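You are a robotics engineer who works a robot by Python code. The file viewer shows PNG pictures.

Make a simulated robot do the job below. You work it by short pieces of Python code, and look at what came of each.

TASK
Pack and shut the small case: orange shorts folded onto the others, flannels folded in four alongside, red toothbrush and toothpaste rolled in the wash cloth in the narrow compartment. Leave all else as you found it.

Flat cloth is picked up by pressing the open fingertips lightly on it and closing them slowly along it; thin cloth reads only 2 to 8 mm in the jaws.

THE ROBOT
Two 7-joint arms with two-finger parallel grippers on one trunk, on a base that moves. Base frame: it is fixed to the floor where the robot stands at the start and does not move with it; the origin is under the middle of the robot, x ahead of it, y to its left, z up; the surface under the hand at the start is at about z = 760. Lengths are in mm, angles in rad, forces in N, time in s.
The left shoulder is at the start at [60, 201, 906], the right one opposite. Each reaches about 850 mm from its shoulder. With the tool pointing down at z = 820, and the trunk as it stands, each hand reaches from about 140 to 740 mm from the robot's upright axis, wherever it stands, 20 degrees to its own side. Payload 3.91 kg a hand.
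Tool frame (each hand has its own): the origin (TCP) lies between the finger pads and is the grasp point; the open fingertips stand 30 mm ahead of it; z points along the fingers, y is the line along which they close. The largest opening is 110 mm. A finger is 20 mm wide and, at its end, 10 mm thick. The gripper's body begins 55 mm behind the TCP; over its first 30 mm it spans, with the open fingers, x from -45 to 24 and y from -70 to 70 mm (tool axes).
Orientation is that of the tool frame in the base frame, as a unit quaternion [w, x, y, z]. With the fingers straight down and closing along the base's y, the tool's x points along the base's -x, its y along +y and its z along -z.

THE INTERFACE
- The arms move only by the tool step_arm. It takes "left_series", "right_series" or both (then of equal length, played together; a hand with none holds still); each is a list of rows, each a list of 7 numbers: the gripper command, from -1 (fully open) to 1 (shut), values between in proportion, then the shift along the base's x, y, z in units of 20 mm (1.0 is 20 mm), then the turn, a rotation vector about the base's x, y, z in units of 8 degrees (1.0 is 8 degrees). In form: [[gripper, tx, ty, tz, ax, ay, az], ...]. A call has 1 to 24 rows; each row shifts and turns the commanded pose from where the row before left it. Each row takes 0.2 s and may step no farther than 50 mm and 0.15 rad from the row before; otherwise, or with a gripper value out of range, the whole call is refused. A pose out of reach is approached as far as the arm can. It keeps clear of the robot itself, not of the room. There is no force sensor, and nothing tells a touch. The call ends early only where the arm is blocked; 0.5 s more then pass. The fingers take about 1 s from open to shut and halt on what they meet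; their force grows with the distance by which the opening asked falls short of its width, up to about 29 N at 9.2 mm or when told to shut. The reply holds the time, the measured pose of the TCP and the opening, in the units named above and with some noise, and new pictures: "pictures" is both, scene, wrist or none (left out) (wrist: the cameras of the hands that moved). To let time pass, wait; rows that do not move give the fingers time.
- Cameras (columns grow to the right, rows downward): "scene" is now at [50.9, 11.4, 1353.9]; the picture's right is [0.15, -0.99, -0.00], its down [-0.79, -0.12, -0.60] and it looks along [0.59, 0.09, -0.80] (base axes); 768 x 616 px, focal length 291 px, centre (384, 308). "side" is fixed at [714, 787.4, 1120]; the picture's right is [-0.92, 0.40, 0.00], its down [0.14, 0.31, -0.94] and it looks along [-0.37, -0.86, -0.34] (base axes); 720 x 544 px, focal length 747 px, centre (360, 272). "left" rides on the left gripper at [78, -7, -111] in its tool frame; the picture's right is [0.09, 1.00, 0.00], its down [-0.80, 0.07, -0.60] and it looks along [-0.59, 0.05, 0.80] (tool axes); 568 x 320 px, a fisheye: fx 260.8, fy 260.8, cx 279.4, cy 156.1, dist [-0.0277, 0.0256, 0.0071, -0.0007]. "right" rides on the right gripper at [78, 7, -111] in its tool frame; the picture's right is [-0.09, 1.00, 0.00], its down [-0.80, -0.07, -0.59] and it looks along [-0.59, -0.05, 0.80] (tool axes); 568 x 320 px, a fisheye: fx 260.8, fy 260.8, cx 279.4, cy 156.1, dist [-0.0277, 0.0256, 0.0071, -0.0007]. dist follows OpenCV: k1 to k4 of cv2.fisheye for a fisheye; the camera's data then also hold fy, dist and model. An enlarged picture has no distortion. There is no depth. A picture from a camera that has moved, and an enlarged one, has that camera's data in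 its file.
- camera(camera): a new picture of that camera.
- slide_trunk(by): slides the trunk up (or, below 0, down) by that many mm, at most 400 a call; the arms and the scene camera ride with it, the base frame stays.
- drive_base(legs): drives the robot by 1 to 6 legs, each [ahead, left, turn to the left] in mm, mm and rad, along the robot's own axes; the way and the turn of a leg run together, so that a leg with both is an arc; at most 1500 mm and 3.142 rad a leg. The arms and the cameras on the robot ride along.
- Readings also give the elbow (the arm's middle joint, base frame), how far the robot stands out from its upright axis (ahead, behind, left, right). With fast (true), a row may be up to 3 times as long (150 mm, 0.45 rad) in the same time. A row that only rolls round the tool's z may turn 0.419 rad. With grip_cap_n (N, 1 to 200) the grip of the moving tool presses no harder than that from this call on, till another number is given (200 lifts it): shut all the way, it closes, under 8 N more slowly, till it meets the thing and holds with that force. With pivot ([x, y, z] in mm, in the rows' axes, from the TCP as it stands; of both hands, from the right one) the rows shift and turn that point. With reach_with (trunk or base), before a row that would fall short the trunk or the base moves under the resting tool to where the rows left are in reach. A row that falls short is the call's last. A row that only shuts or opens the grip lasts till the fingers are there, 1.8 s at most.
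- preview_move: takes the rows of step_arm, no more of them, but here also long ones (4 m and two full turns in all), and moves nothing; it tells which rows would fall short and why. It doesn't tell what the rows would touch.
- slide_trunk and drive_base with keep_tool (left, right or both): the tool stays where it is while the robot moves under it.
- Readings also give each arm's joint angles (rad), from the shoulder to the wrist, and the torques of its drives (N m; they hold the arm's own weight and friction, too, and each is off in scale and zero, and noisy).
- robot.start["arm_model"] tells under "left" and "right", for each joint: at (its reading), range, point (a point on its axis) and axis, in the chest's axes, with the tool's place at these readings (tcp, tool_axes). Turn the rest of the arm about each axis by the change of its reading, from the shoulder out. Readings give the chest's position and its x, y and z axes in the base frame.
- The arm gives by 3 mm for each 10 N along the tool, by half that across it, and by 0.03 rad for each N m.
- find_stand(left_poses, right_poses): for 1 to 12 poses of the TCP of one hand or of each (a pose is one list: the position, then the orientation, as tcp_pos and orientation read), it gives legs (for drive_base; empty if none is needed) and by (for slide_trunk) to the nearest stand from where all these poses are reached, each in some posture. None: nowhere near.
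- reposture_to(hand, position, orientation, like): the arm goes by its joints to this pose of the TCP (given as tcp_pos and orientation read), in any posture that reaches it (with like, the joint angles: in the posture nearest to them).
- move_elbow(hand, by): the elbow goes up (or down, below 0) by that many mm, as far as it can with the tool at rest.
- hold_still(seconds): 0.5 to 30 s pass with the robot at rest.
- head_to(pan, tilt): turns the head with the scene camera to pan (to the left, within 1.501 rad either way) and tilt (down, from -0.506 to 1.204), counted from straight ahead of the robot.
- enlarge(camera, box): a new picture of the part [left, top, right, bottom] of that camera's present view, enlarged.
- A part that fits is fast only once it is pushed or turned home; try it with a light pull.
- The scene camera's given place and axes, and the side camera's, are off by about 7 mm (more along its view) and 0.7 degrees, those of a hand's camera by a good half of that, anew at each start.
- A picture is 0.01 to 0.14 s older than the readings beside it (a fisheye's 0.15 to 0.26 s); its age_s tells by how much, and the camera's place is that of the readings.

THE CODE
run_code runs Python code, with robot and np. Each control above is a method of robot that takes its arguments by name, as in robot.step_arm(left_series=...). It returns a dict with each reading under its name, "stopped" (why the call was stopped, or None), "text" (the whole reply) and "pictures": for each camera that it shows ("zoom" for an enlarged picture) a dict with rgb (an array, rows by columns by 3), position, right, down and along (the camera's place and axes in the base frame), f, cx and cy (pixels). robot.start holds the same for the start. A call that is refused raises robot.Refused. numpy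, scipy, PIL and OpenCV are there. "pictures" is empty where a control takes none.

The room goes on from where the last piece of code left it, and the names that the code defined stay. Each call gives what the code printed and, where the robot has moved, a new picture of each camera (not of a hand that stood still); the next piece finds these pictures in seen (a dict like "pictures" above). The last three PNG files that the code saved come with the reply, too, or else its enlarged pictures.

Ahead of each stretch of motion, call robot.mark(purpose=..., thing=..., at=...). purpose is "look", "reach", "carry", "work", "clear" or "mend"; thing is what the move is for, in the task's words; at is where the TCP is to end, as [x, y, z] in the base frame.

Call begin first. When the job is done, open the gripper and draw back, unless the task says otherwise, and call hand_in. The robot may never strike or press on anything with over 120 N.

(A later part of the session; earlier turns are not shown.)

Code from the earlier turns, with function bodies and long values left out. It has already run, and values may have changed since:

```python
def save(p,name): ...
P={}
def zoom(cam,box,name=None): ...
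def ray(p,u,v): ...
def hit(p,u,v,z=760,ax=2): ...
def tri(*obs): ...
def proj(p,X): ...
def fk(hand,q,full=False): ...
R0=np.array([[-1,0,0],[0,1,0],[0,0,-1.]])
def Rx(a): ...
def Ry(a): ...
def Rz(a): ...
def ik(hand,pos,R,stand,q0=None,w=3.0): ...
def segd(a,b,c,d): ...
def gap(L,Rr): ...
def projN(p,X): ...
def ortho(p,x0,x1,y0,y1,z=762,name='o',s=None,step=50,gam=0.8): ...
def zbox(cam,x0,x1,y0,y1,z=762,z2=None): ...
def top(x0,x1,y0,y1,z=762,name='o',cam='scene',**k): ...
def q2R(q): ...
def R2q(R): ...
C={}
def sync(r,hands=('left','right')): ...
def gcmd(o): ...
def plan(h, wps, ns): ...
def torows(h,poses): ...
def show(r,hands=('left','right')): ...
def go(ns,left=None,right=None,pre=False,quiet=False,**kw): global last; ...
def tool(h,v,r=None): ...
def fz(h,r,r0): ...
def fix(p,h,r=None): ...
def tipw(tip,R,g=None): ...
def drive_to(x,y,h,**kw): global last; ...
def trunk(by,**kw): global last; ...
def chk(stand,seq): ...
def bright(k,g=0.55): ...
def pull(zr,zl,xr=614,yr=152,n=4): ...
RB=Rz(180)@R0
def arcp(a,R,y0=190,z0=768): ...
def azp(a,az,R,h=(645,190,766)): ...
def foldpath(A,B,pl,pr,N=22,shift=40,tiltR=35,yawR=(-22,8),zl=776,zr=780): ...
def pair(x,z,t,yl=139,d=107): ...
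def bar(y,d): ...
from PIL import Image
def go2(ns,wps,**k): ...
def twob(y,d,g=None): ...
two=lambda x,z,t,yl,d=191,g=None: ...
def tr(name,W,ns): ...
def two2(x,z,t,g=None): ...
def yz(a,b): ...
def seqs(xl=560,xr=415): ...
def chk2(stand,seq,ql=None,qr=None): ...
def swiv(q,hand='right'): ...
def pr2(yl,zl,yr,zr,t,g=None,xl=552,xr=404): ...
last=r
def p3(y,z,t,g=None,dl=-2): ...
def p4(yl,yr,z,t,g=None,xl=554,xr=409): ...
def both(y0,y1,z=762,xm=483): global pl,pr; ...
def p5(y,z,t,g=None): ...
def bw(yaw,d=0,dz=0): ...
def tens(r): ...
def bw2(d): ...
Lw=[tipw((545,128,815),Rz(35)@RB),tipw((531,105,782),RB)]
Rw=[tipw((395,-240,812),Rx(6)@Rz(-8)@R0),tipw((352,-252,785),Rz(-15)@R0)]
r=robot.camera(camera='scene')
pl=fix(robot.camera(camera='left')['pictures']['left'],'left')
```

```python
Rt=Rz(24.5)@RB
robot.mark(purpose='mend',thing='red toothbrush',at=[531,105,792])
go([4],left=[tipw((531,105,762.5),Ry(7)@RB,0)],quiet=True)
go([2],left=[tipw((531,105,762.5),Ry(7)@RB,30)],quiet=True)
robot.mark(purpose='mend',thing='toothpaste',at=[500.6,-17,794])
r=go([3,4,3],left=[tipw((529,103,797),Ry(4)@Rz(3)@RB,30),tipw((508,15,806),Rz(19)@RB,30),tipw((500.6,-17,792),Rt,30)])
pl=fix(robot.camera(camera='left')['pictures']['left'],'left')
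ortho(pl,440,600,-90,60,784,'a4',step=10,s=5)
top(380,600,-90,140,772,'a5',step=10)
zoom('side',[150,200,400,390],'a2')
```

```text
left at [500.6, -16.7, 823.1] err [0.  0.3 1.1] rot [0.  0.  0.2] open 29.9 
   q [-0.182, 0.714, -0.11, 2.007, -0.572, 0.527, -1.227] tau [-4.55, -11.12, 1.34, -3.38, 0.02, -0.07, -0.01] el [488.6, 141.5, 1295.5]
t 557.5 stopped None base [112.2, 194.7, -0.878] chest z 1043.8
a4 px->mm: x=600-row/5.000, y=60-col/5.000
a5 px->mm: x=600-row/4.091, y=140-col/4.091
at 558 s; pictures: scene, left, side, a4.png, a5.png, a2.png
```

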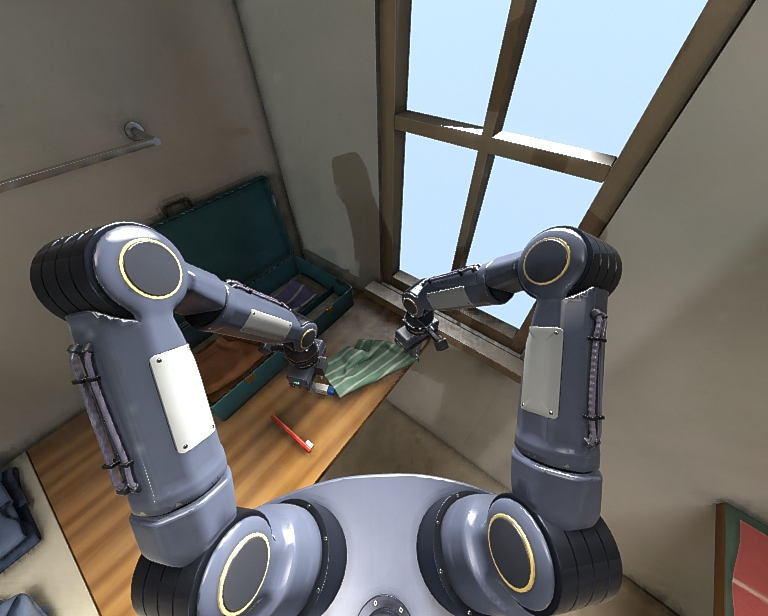

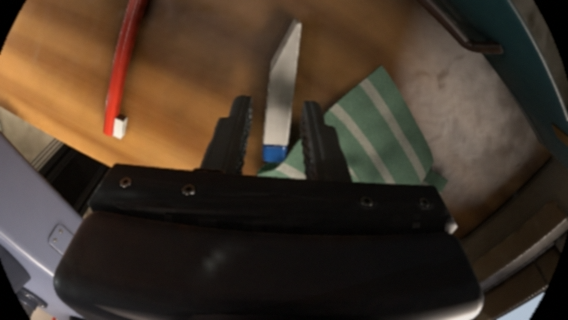

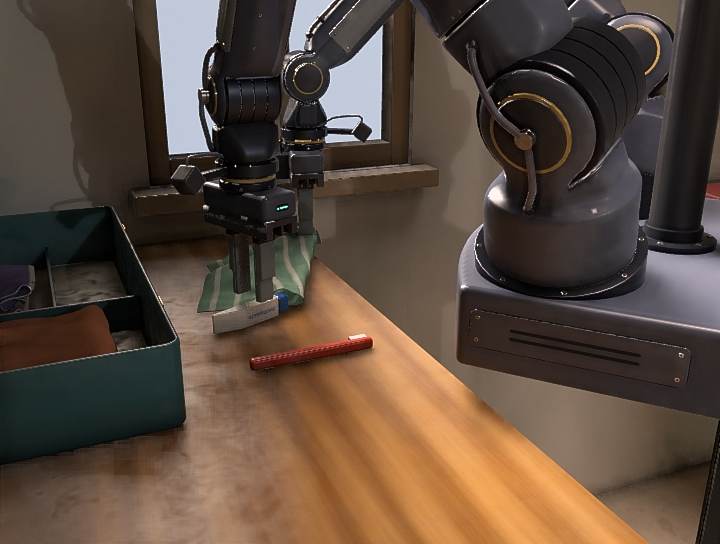

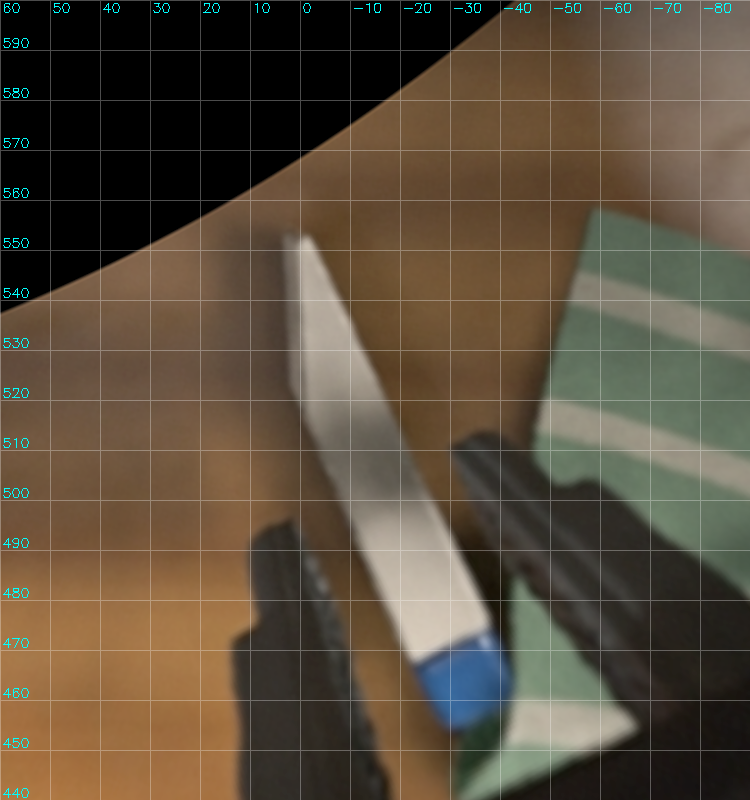

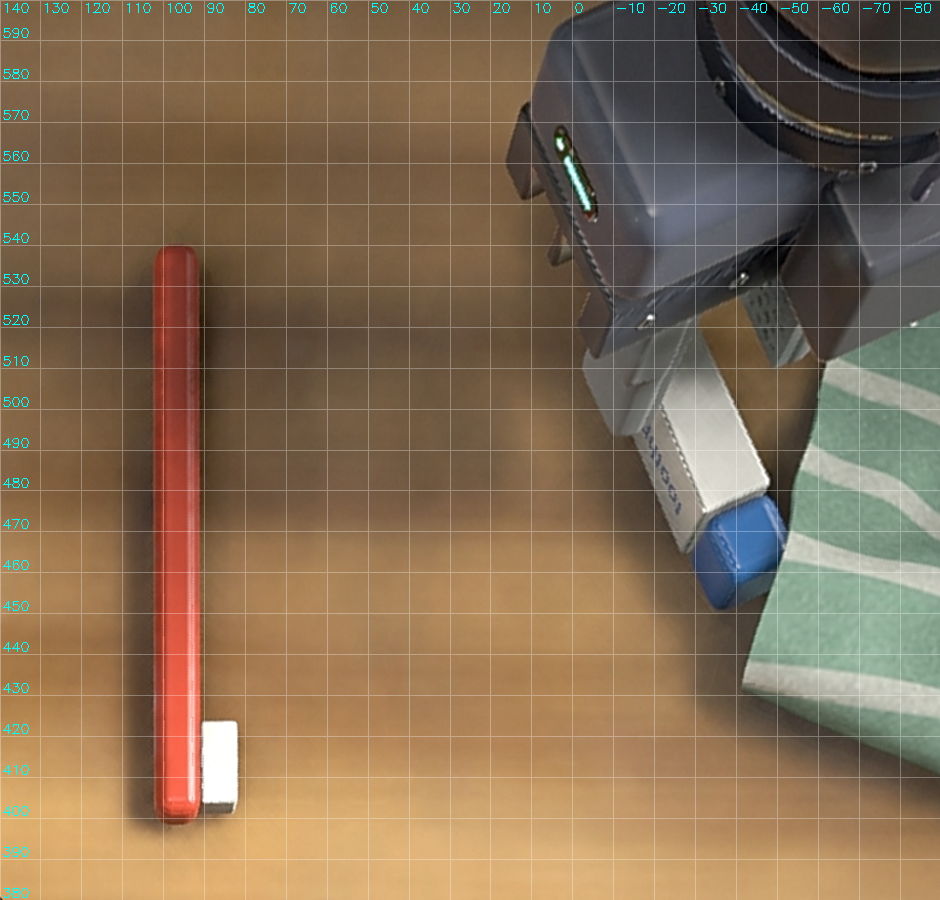

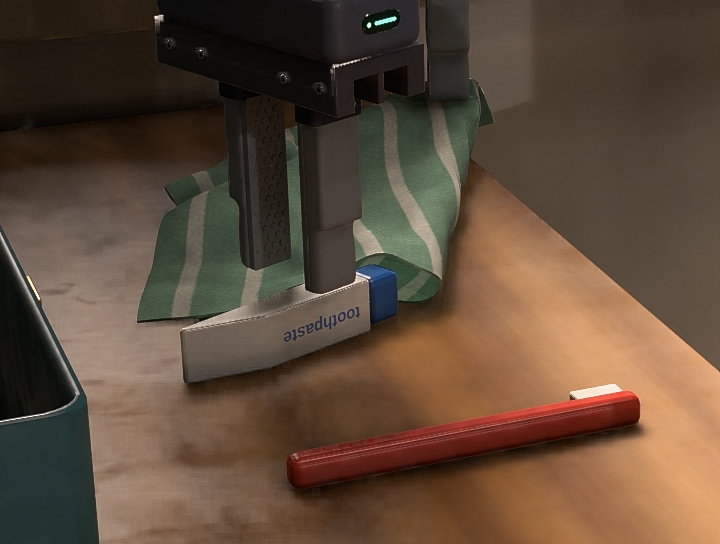

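```python
go([3],left=[tipw((501.2,-18.4,765),Rt,30)],quiet=True,grip_cap_n=12)
r=go([2,2],left=[(None,None,10),(None,None,0)],quiet=True); print('open',r['left_opening'])
robot.mark(purpose='mend',thing='toothpaste',at=[476,72,795])
r=go([2,4,3],left=[tipw((500,-10,780),Rz(22)@RB,0),tipw((479,64,784),Rz(3)@RB,0),tipw((476,72,764.5),RB,0)])
top(380,600,-90,140,772,'a5',step=10)
top(420,570,-300,-130,764,'a6',step=10)
zoom('side',[150,200,400,390],'a2')
```

```text
open 16.5
left at [475.7, 71.6, 795.0] err [-0.3 -0.4  0.5] rot [0.1 0.5 0.1] open 16.5 
   q [-0.141, 0.677, -0.215, 2.295, -0.895, 0.272, -1.415] tau [-2.92, -9.73, 0.68, -1.57, 0.05, -0.08, -0.09] el [492.5, 155.3, 1301.2]
t 562.7 stopped None base [112.2, 194.7, -0.878] chest z 1043.8
a5 px->mm: x=600-row/4.091, y=140-col/4.091
a6 px->mm: x=570-row/5.882, y=-130-col/5.882
at 563 s; pictures: scene, left, side, a5.png, a6.png, a2.png
```

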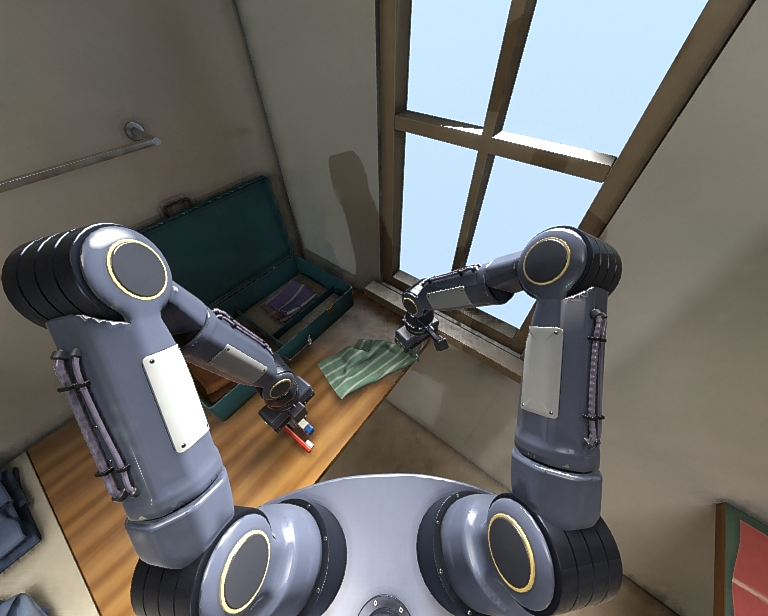

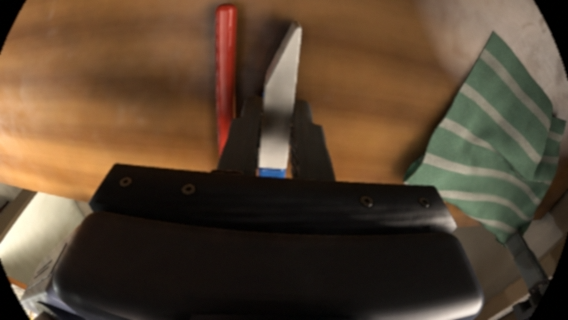

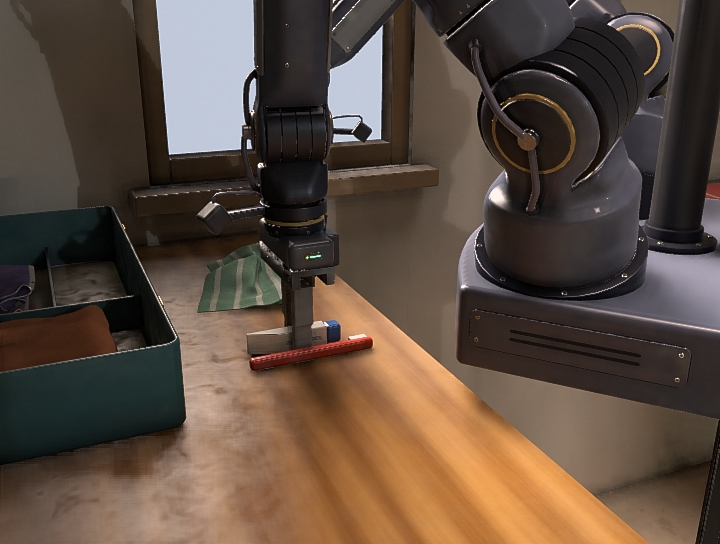

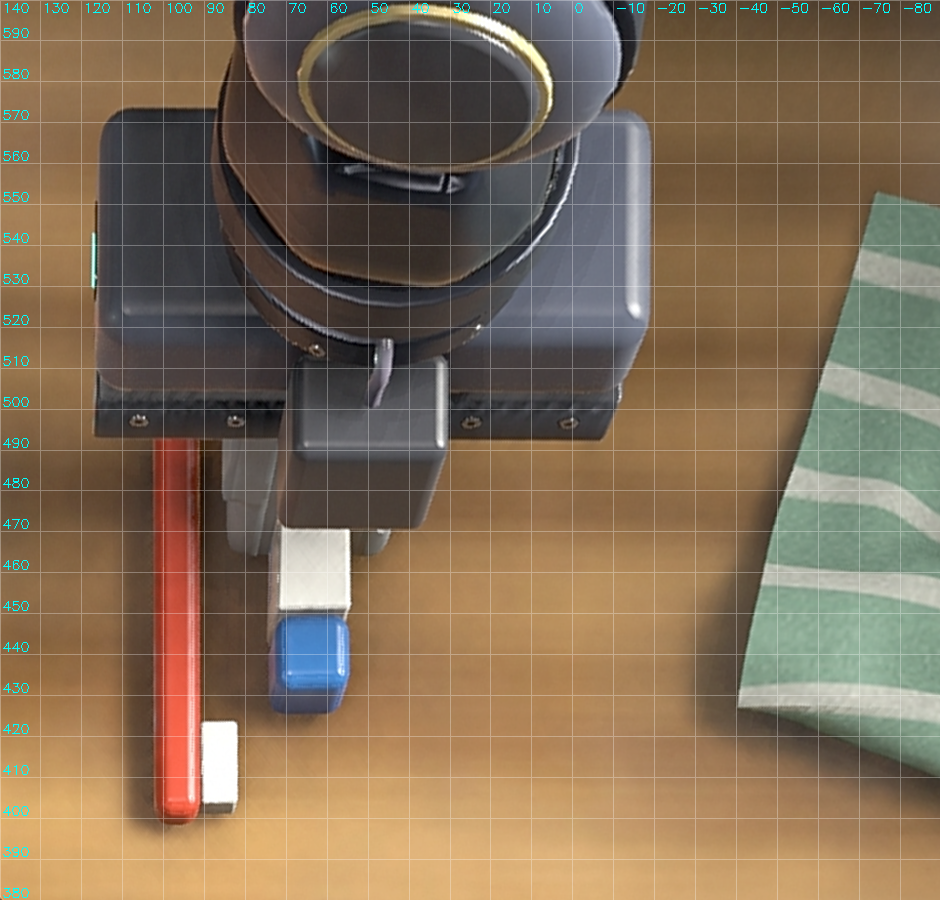

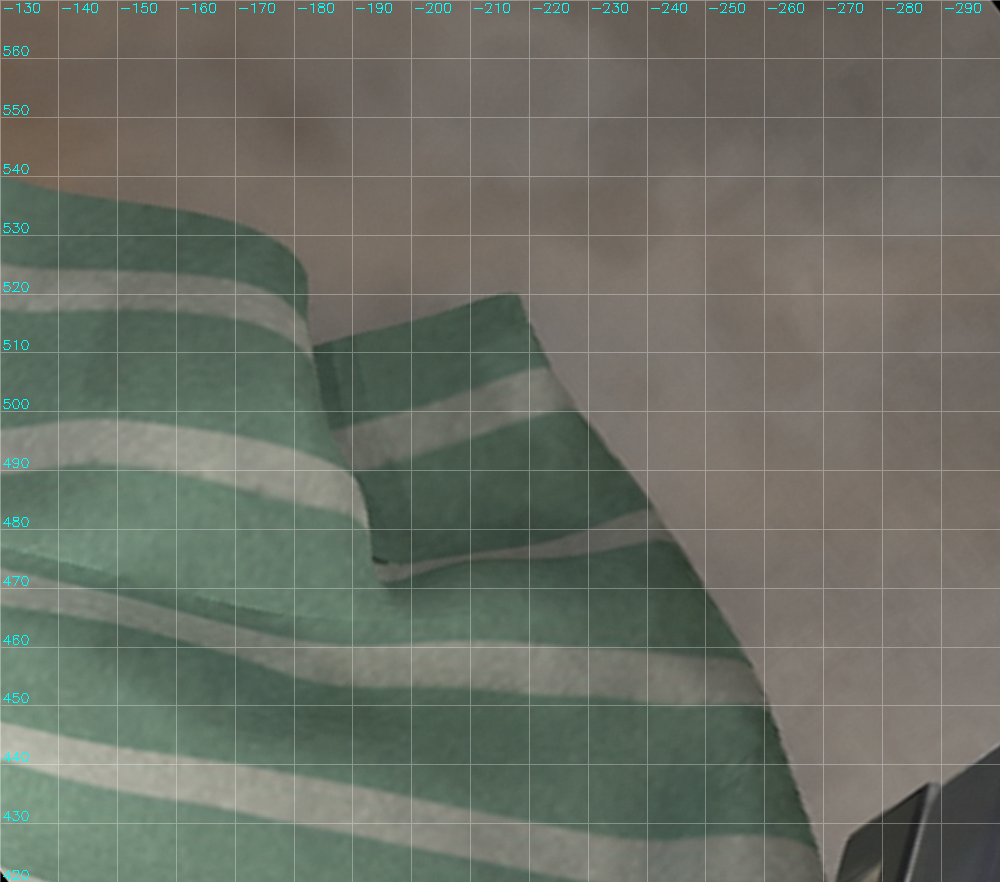

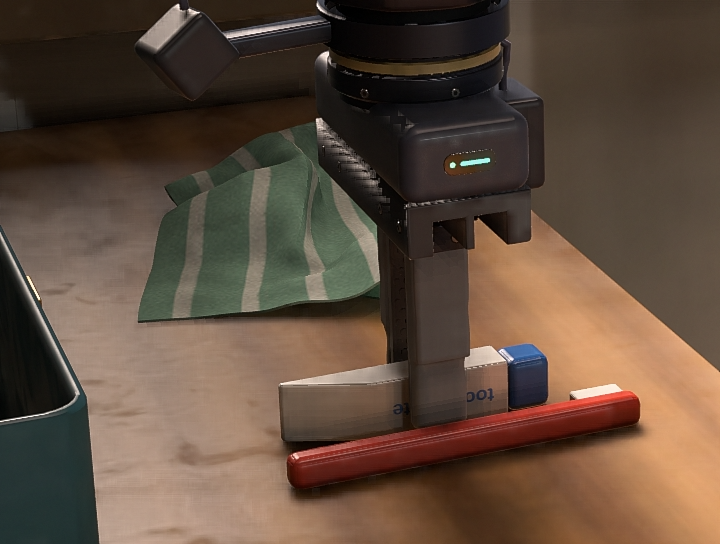

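```python
zoom('side',[195,235,285,305],'a7')
pr=fix(robot.camera(camera='right')['pictures']['right'],'right'); Image.fromarray(pr['rgb']).resize((1136,640)).save('a8.png')
```

```text
at 563 s; pictures: a7.png, a8.png
```

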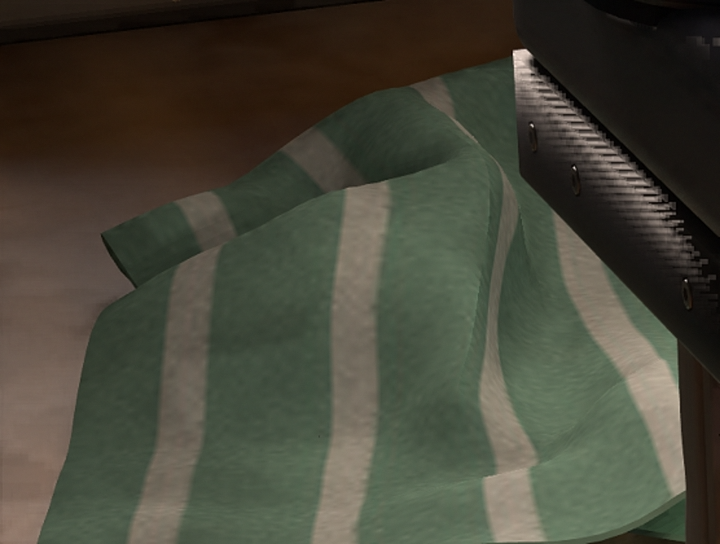

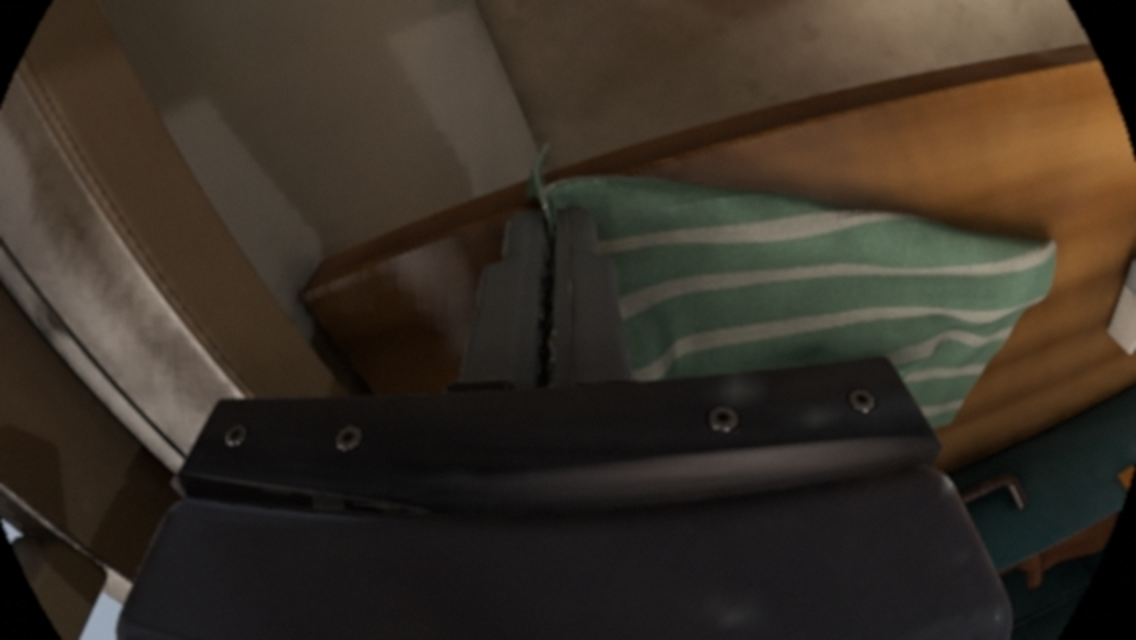

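```python
def sp(name,x,y,z):
    u,v=projN(P[name],np.array([[[x,y,z]]],float)); return (name,float(u[0,0]),float(v[0,0]))
for nm,s,uv in [('corner',(520,-218),(102,235)),('s1',(504,-225),(193,196)),('s2',(481,-242),(298,138)),('s3',(454,-259),(427,82)),('pleat s1',(513,-182),(197,257)),('pleat s2',(485,-191),(367,184))]:
    print(nm,tri(sp('a6',s[0],s[1],764),('a7',*uv)))
print('ref far-left corner',tri(sp('a5',553,-74,772),('a2',139,321)))
print('ref brush tail',tri(sp('a5',540,97,772),('a2',291,456)))
```

```text
corner (array([ 518.2, -216.5,  766.1]), [0.8, 0.8])
s1 (array([ 500.2, -221.5,  769.7]), [1.0, 1.0])
s2 (array([ 476.3, -236.8,  772.9]), [0.8, 0.8])
s3 (array([ 447.7, -251.4,  776.2]), [1.3, 1.3])
pleat s1 (array([ 508.7, -178.1,  772.7]), [0.0, 0.0])
pleat s2 (array([ 476.7, -182.9,  780.8]), [0.6, 0.6])
ref far-left corner (array([561.1, -78.5, 755.4]), [1.2, 1.2])
ref brush tail (array([541.4,  97.2, 767.4]), [1.1, 1.1])
at 563 s; pictures: none, as the robot has not moved
```

```python
robot.mark(purpose='clear',thing='toothpaste',at=[476,68,830])
go([2],left=[(None,None,25)],quiet=True,grip_cap_n=200)
Re=Rz(25)@RB
go([2],left=[tipw((476,71,792),RB,25)],quiet=True)
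robot.mark(purpose='reach',thing='wash cloth',at=[482.5,-207,789])
r=go([2,5,3],left=[tipw((477,40,820),Rz(4)@RB,28),tipw((482,-170,828),Rz(21)@RB,28),tipw((482.5,-207,800),Re,28)])
pl=fix(robot.camera(camera='left')['pictures']['left'],'left')
ortho(pl,440,560,-280,-130,776,'a4',step=10,s=6)
top(420,570,-300,-130,776,'a6',step=10)
zoom('side',[185,205,315,305],'a7')
```

```text
Traceback (most recent call last):
  File "code189", line 6, in <module>
    r=go([2,5,3],left=[tipw((477,40,820),Rz(4)@RB,28),tipw((482,-170,828),Rz(21)@RB,28),tipw((482.5,-207,800),Re,28)])
  File "code12", line 44, in go
    if not kw.get('fast'): assert ms<=50 and mr<=0.15,(h,ms,mr)
                                  ^^^^^^^^^^^^^^^^^^^
AssertionError: ('left', np.float64(52.723343226054766), np.float64(0.05934119456780727))
at 565 s; pictures: scene, left, side
```

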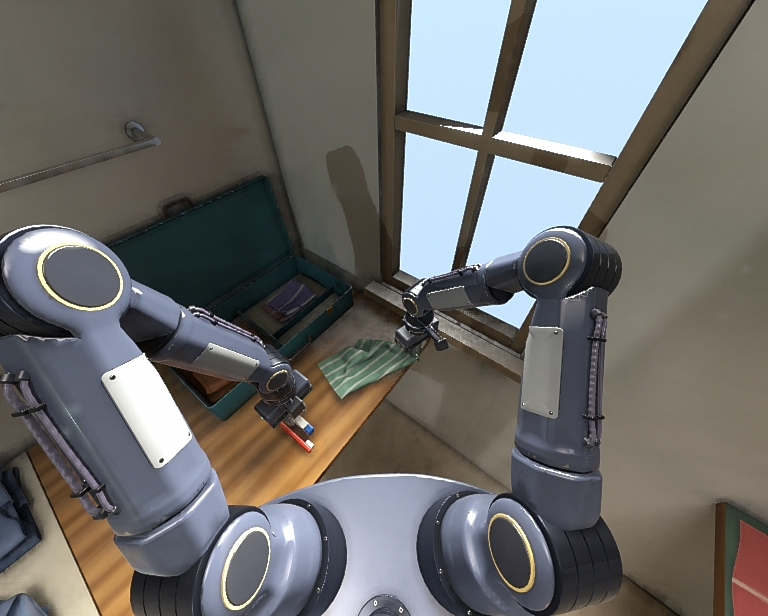

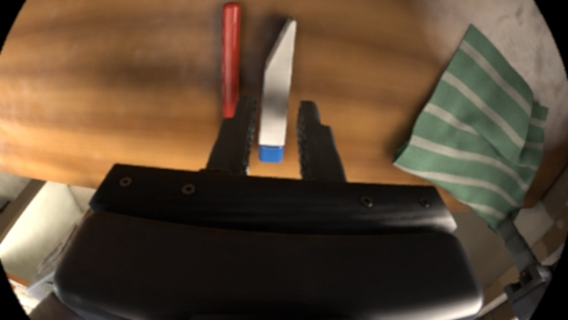

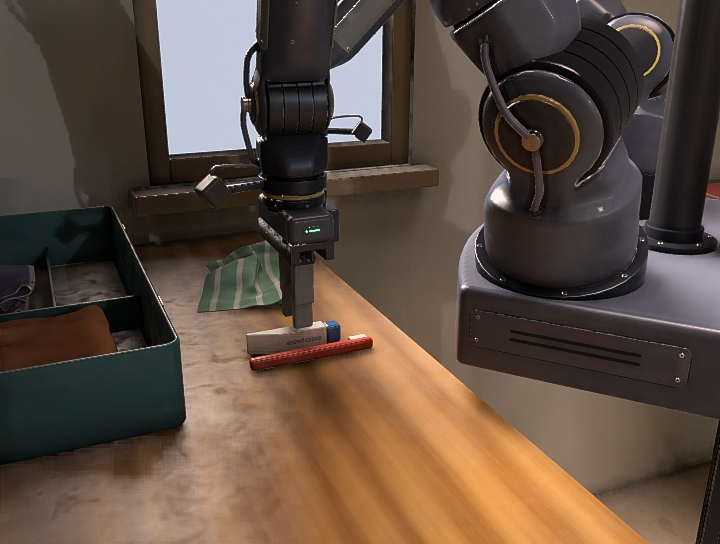

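```python
r=go([2,6,3],left=[tipw((477,40,818),Rz(4)@RB,28),tipw((482,-170,826),Rz(21)@RB,28),tipw((482.5,-207,798),Re,28)])
pl=fix(robot.camera(camera='left')['pictures']['left'],'left')
ortho(pl,440,560,-280,-130,776,'a4',step=10,s=6)
top(420,570,-300,-130,776,'a6',step=10)
zoom('side',[185,205,315,305],'a7')
```

```text
left at [483.8, -208.0, 828.3] err [ 1.3 -1.   0.3] rot [0.  0.4 0.2] open 28.1 
   q [-0.314, 1.075, 0.014, 1.319, -0.436, 0.908, -1.208] tau [-5.88, -17.0, 1.62, -4.71, -0.02, -0.17, 0.01] el [462.5, 40.8, 1226.2]
t 567.2 stopped None base [112.2, 194.7, -0.878] chest z 1043.5
a4 px->mm: x=560-row/6.000, y=-130-col/6.000
a6 px->mm: x=570-row/5.882, y=-130-col/5.882
at 567 s; pictures: scene, left, side, a4.png, a6.png, a7.png
```

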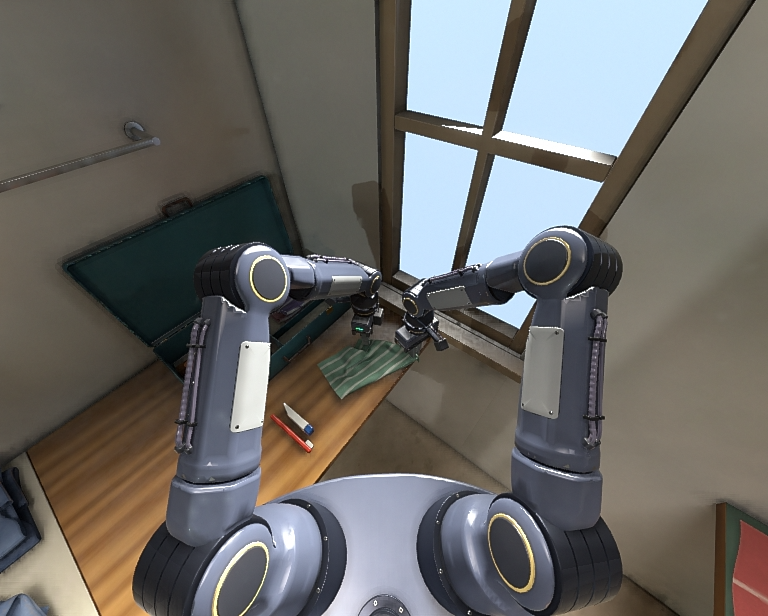

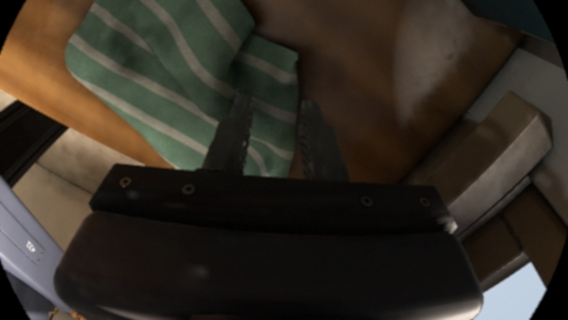

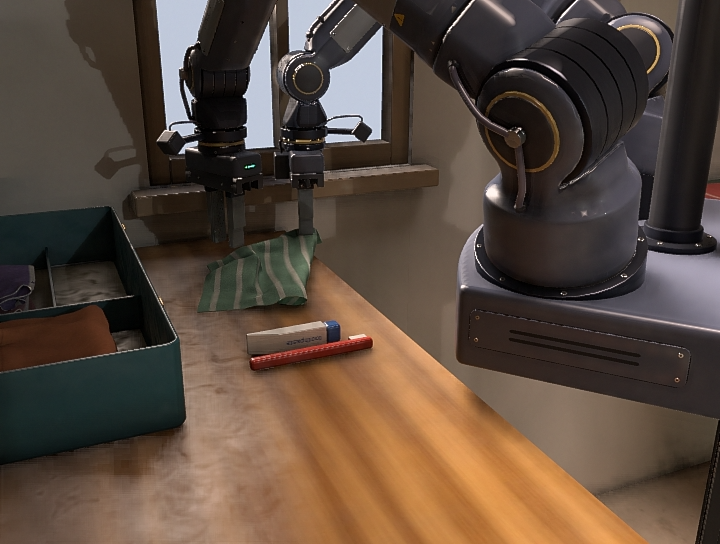

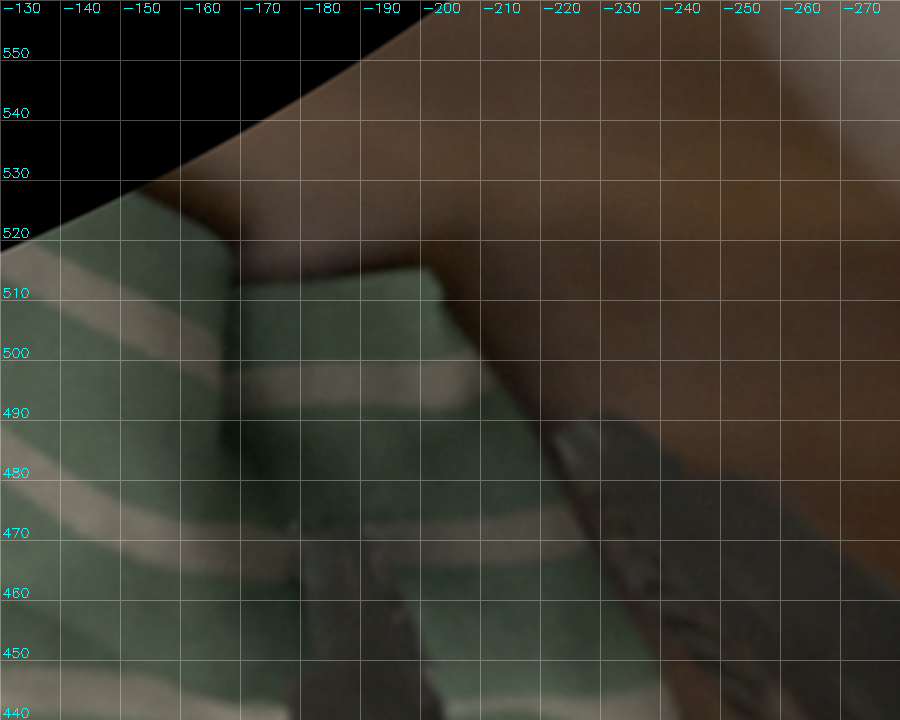

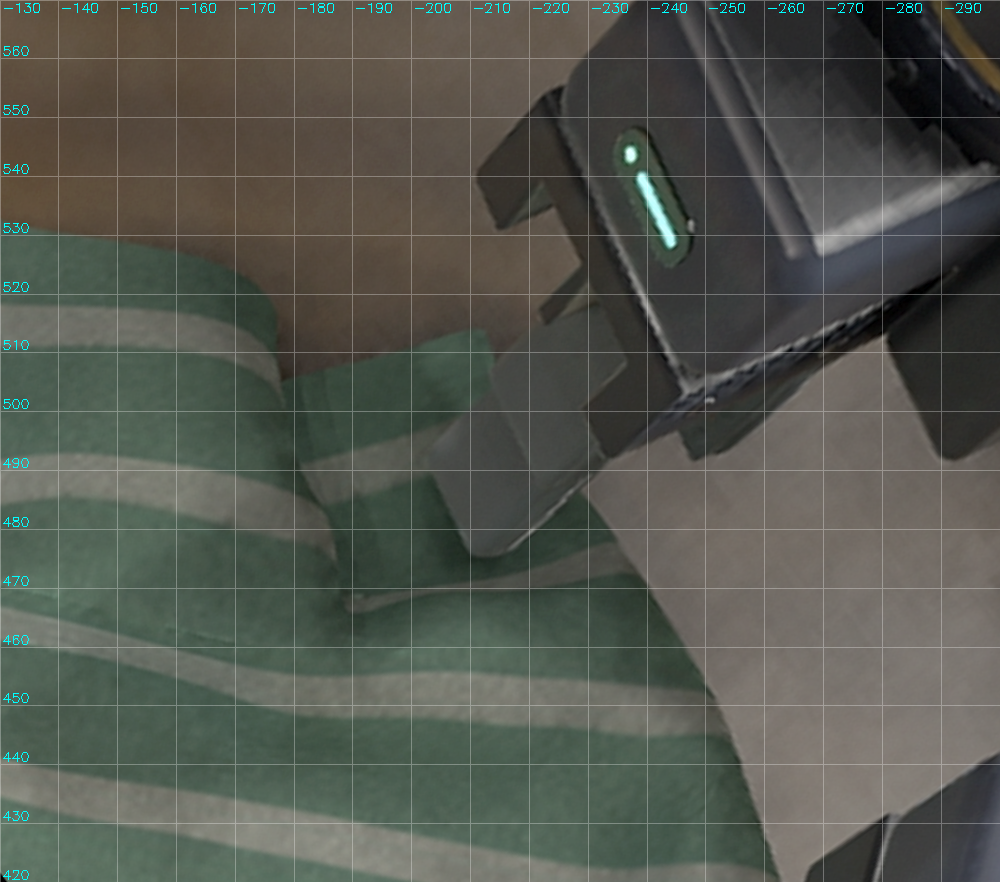

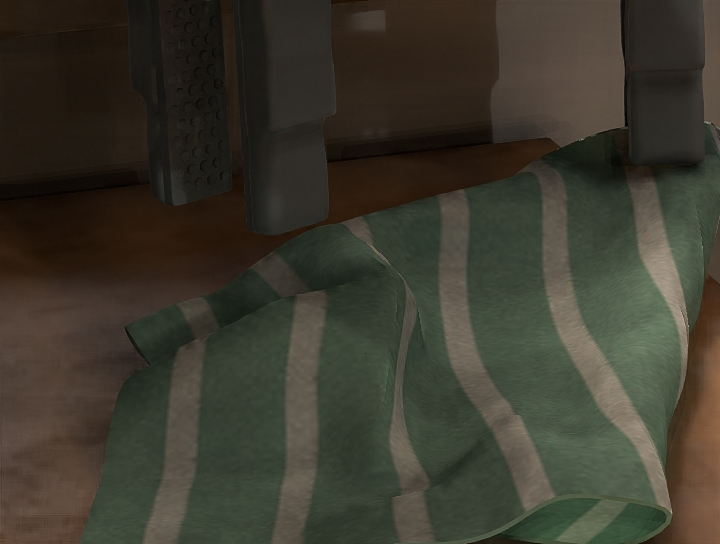

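```python
r0=last
n=np.array([-.42,.906,0])
r=go([3,2],left=[tipw((483.5,-208,770),Re,28),tipw((483.5,-208,759.3),Re,28)],quiet=True); print(fz('left',r,r0), r['left_tcp_pos'])
zl=zoom('left',[200,40,360,170],'z2'); bright('z2',0.6)
zoom('side',[185,205,315,305],'a7')
```

```text
[ 1.6 -0.6 -6.4] [481.8, -211.2, 792.2]
at 569 s; pictures: scene, left, side, z2.png, a7.png
```

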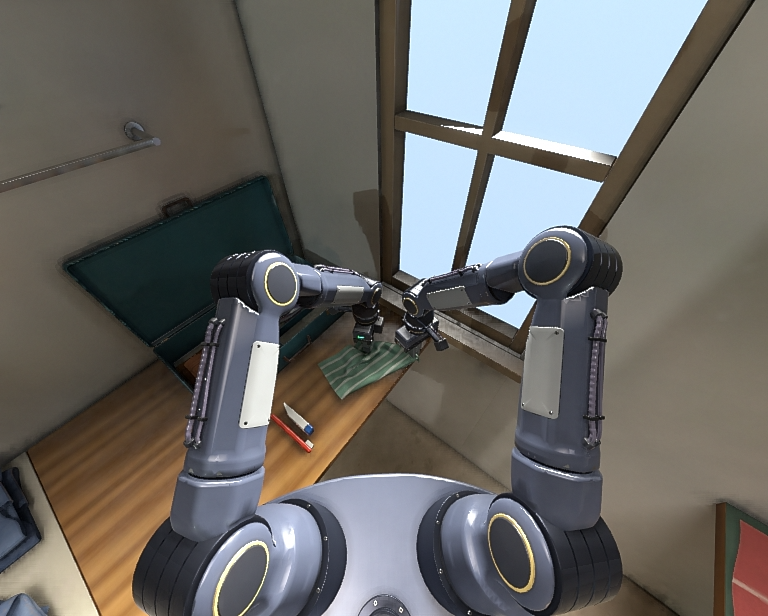

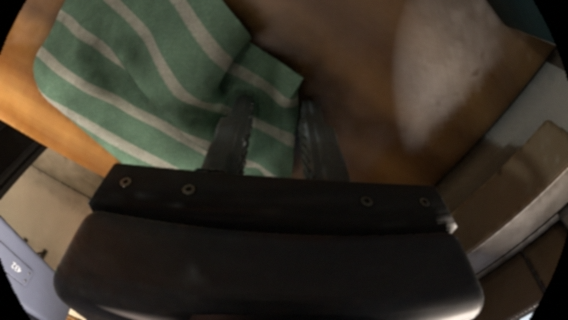

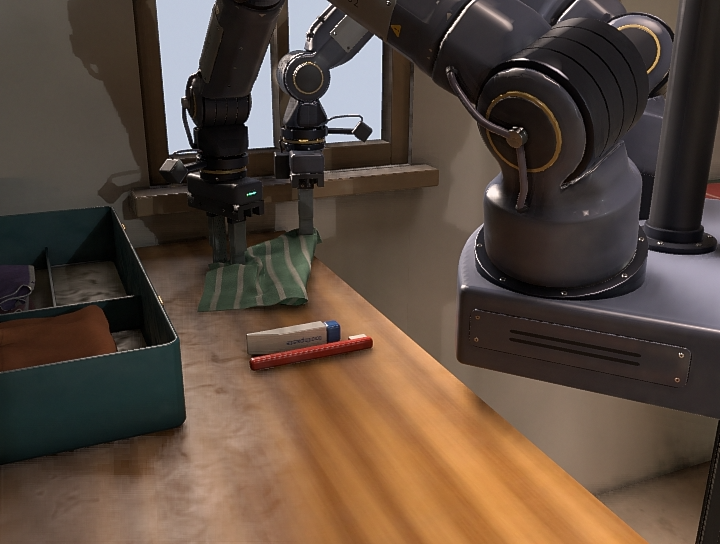

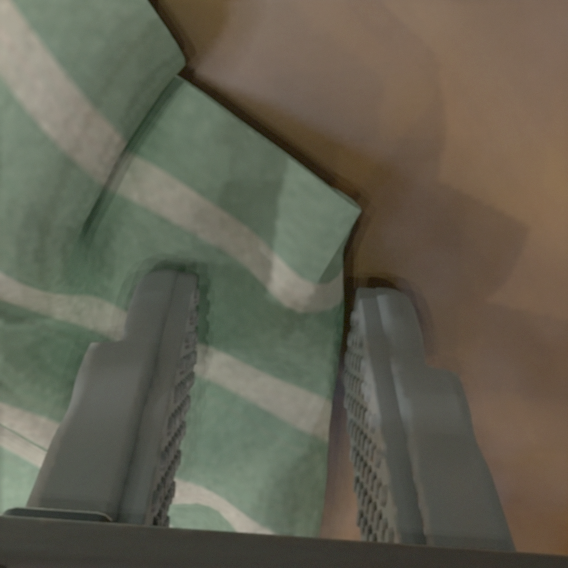

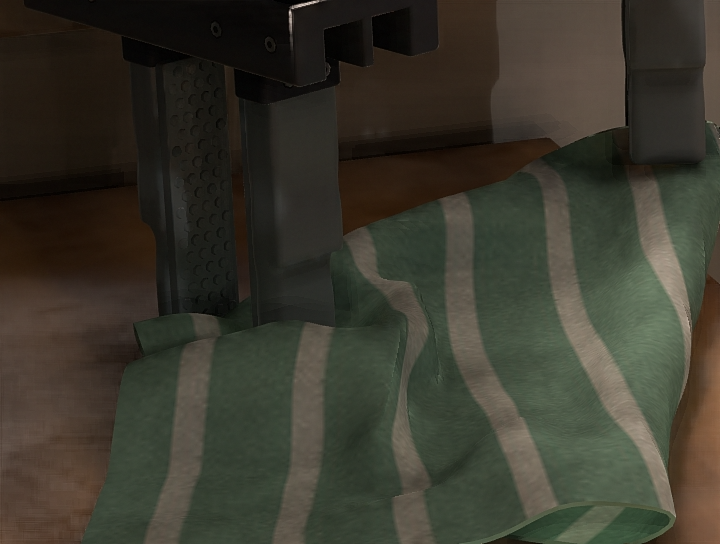

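```python
pL=C['left'][0].copy()
r=go([5,1],left=[(pL+5*n,None,0),(None,None,0)])
zl=zoom('left',[200,40,360,170],'z2'); bright('z2',0.6)
def q2(y,z,t,g=None,xl=556,xr=403,yaw=0): return tipw((xl,y,z),Rx(t)@RB,g),tipw((xr,y,z),Rx(t)@R0,g)
W=[(tipw((494,-196,800),Rz(19)@RB),tipw((352,-238,812),Rz(-8)@R0)),
   (tipw((530,-150,890),Rz(8)@RB),tipw((380,-165,892),Rz(-2)@R0)),
   q2(-70,975,0,xl=552,xr=399),q2(5,1005,0,xl=552,xr=399)]
go2([3,4,4,4],W,pre=True)
```

```text
left at [480.9, -206.6, 791.8] err [-0.5 -3.1  2.5] rot [-0.5  0.   0.2] open 8.3 
   q [-0.304, 1.14, -0.002, 1.33, -0.457, 0.826, -1.187] tau [-4.97, -13.15, 1.24, -2.83, 0.19, 0.11, -0.06] el [464.2, 27.3, 1208.9]
t 575.0 stopped None base [112.2, 194.7, -0.878] chest z 1043.5
left max step 32.7 mm 0.048 rad
right max step 34.9 mm 0.041 rad
every row is in reach
at 575 s; pictures: scene, left, side, z2.png
```

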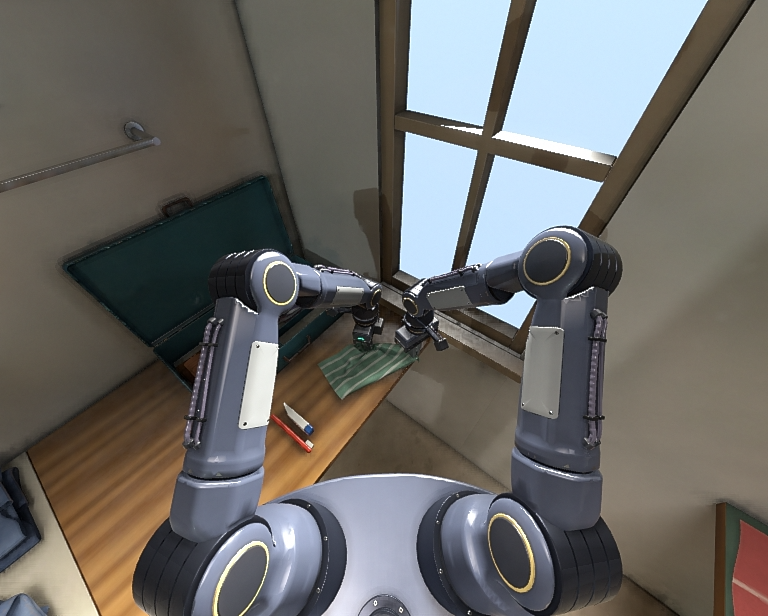

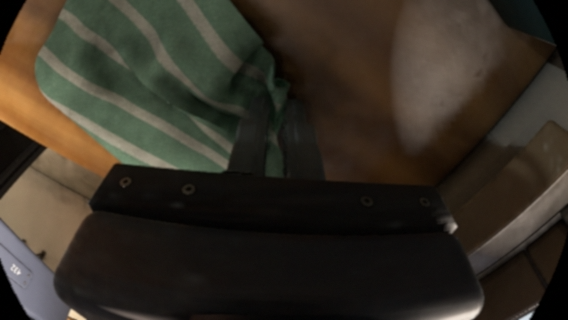

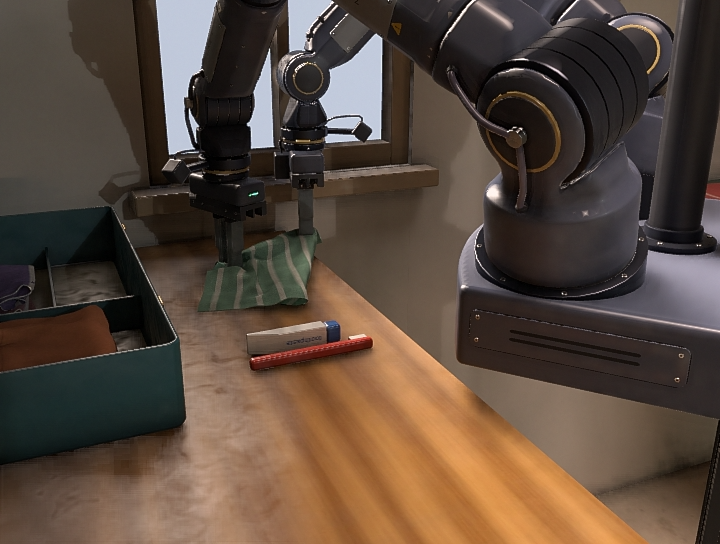

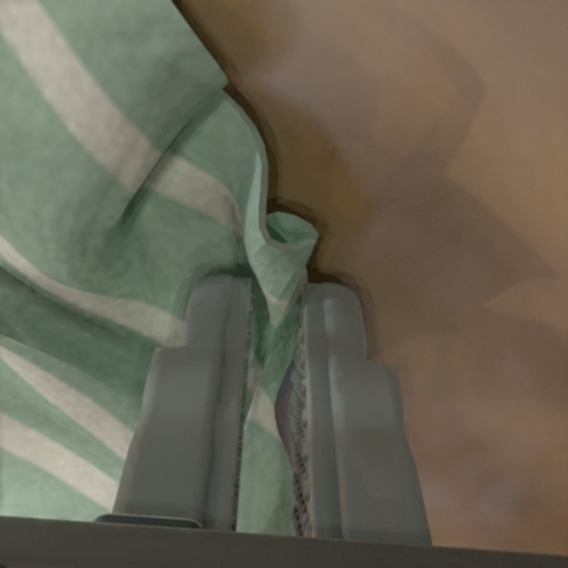

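```python
robot.mark(purpose='mend',thing='wash cloth',at=[550,0,1035])
W=[(tipw((494,-196,800),Rz(19)@RB),tipw((352,-238,812),Rz(-8)@R0)),
   (tipw((530,-150,890),Rz(8)@RB),tipw((382,-165,892),Rz(-2)@R0)),
   q2(-70,975,0,xl=550,xr=401),q2(0,1005,0,xl=550,xr=401)]
r=go2([3,4,4,4],W); print(r['stands out'])
zoom('side',[130,60,410,400],'a7')
```

```text
left at [549.7, 0.4, 1035.2] err [-0.3  0.4  0.2] rot [-0.1  0.2 -0.1] open 2.4 
   q [-0.023, 0.276, 0.168, 1.754, -0.414, 1.211, -1.918] tau [-2.92, -8.96, 1.94, -6.05, -0.02, -0.09, -0.08] el [450.4, 276.8, 1349.1]
right at [400.8, -1.6, 1035.9] err [-0.2 -1.6  0.9] rot [ 0.   0.  -0.1] open 1.8 
   q [-0.586, 0.654, 0.456, 1.628, -0.482, 1.265, 0.36] tau [-3.33, -11.68, 2.48, -5.0, 0.01, 0.06, -0.05] el [119.3, -103.2, 1336.4]
t 578.9 stopped None base [112.2, 194.7, -0.878] chest z 1043.9
[496.0, 287.0, 382.0, 297.0]
at 579 s; pictures: scene, right, left, side, a7.png
```

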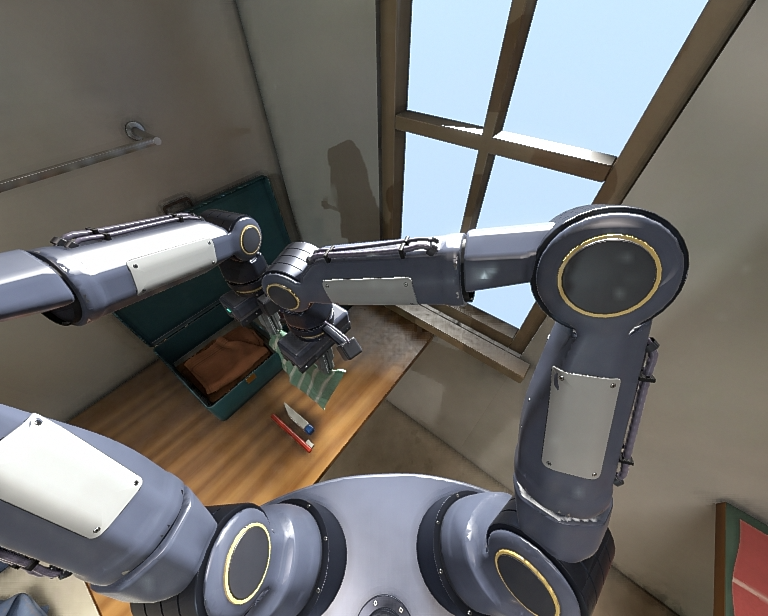

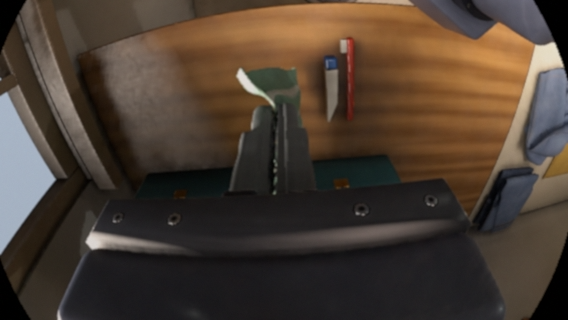

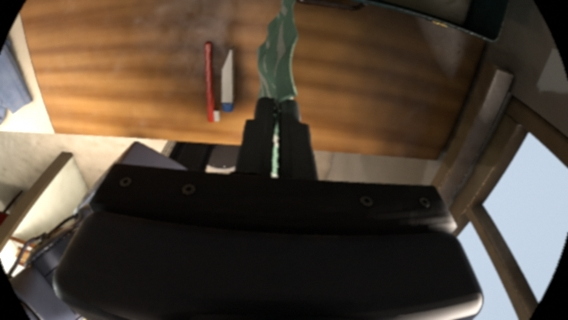

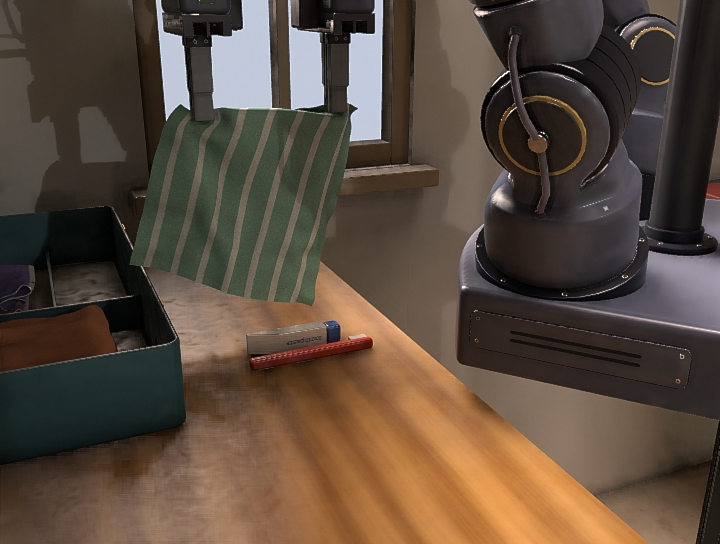

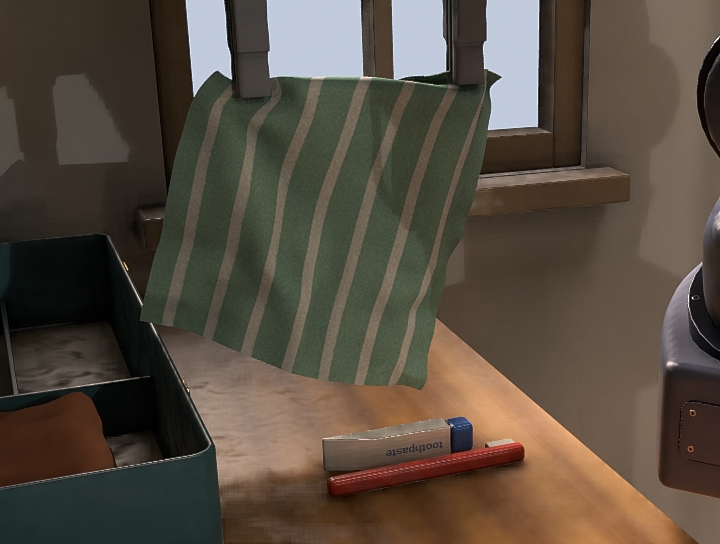

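```python
for nm,uv in [('far bot',(141,320)),('near bot',(423,388)),('mid bot',(288,371)),('far top',(217,72)),('near top',(500,75)),('L tip',(252,97)),('R tip',(468,85)),('top mid',(363,79))]:
    print(nm,hit('a7',*uv,0,1).round(0))
zoom('scene',[250,315,370,420],'a6'); bright('a6',0.7)
zr=fix(zoom('right',[215,50,335,150],'z4'),'right'); bright('z4',0.7)
zl=fix(zoom('left',[220,0,340,120],'z3'),'left'); bright('z3',0.7)
```

```text
far bot [638.   0. 859.]
near bot [441.   0. 778.]
mid bot [542.   0. 807.]
far top [ 574.    0. 1018.]
near top [ 377.    0. 1006.]
L tip [ 553.    0. 1001.]
R tip [ 402.    0. 1000.]
top mid [ 478.    0. 1009.]
at 582 s; pictures: a6.png, z4.png, z3.png
```

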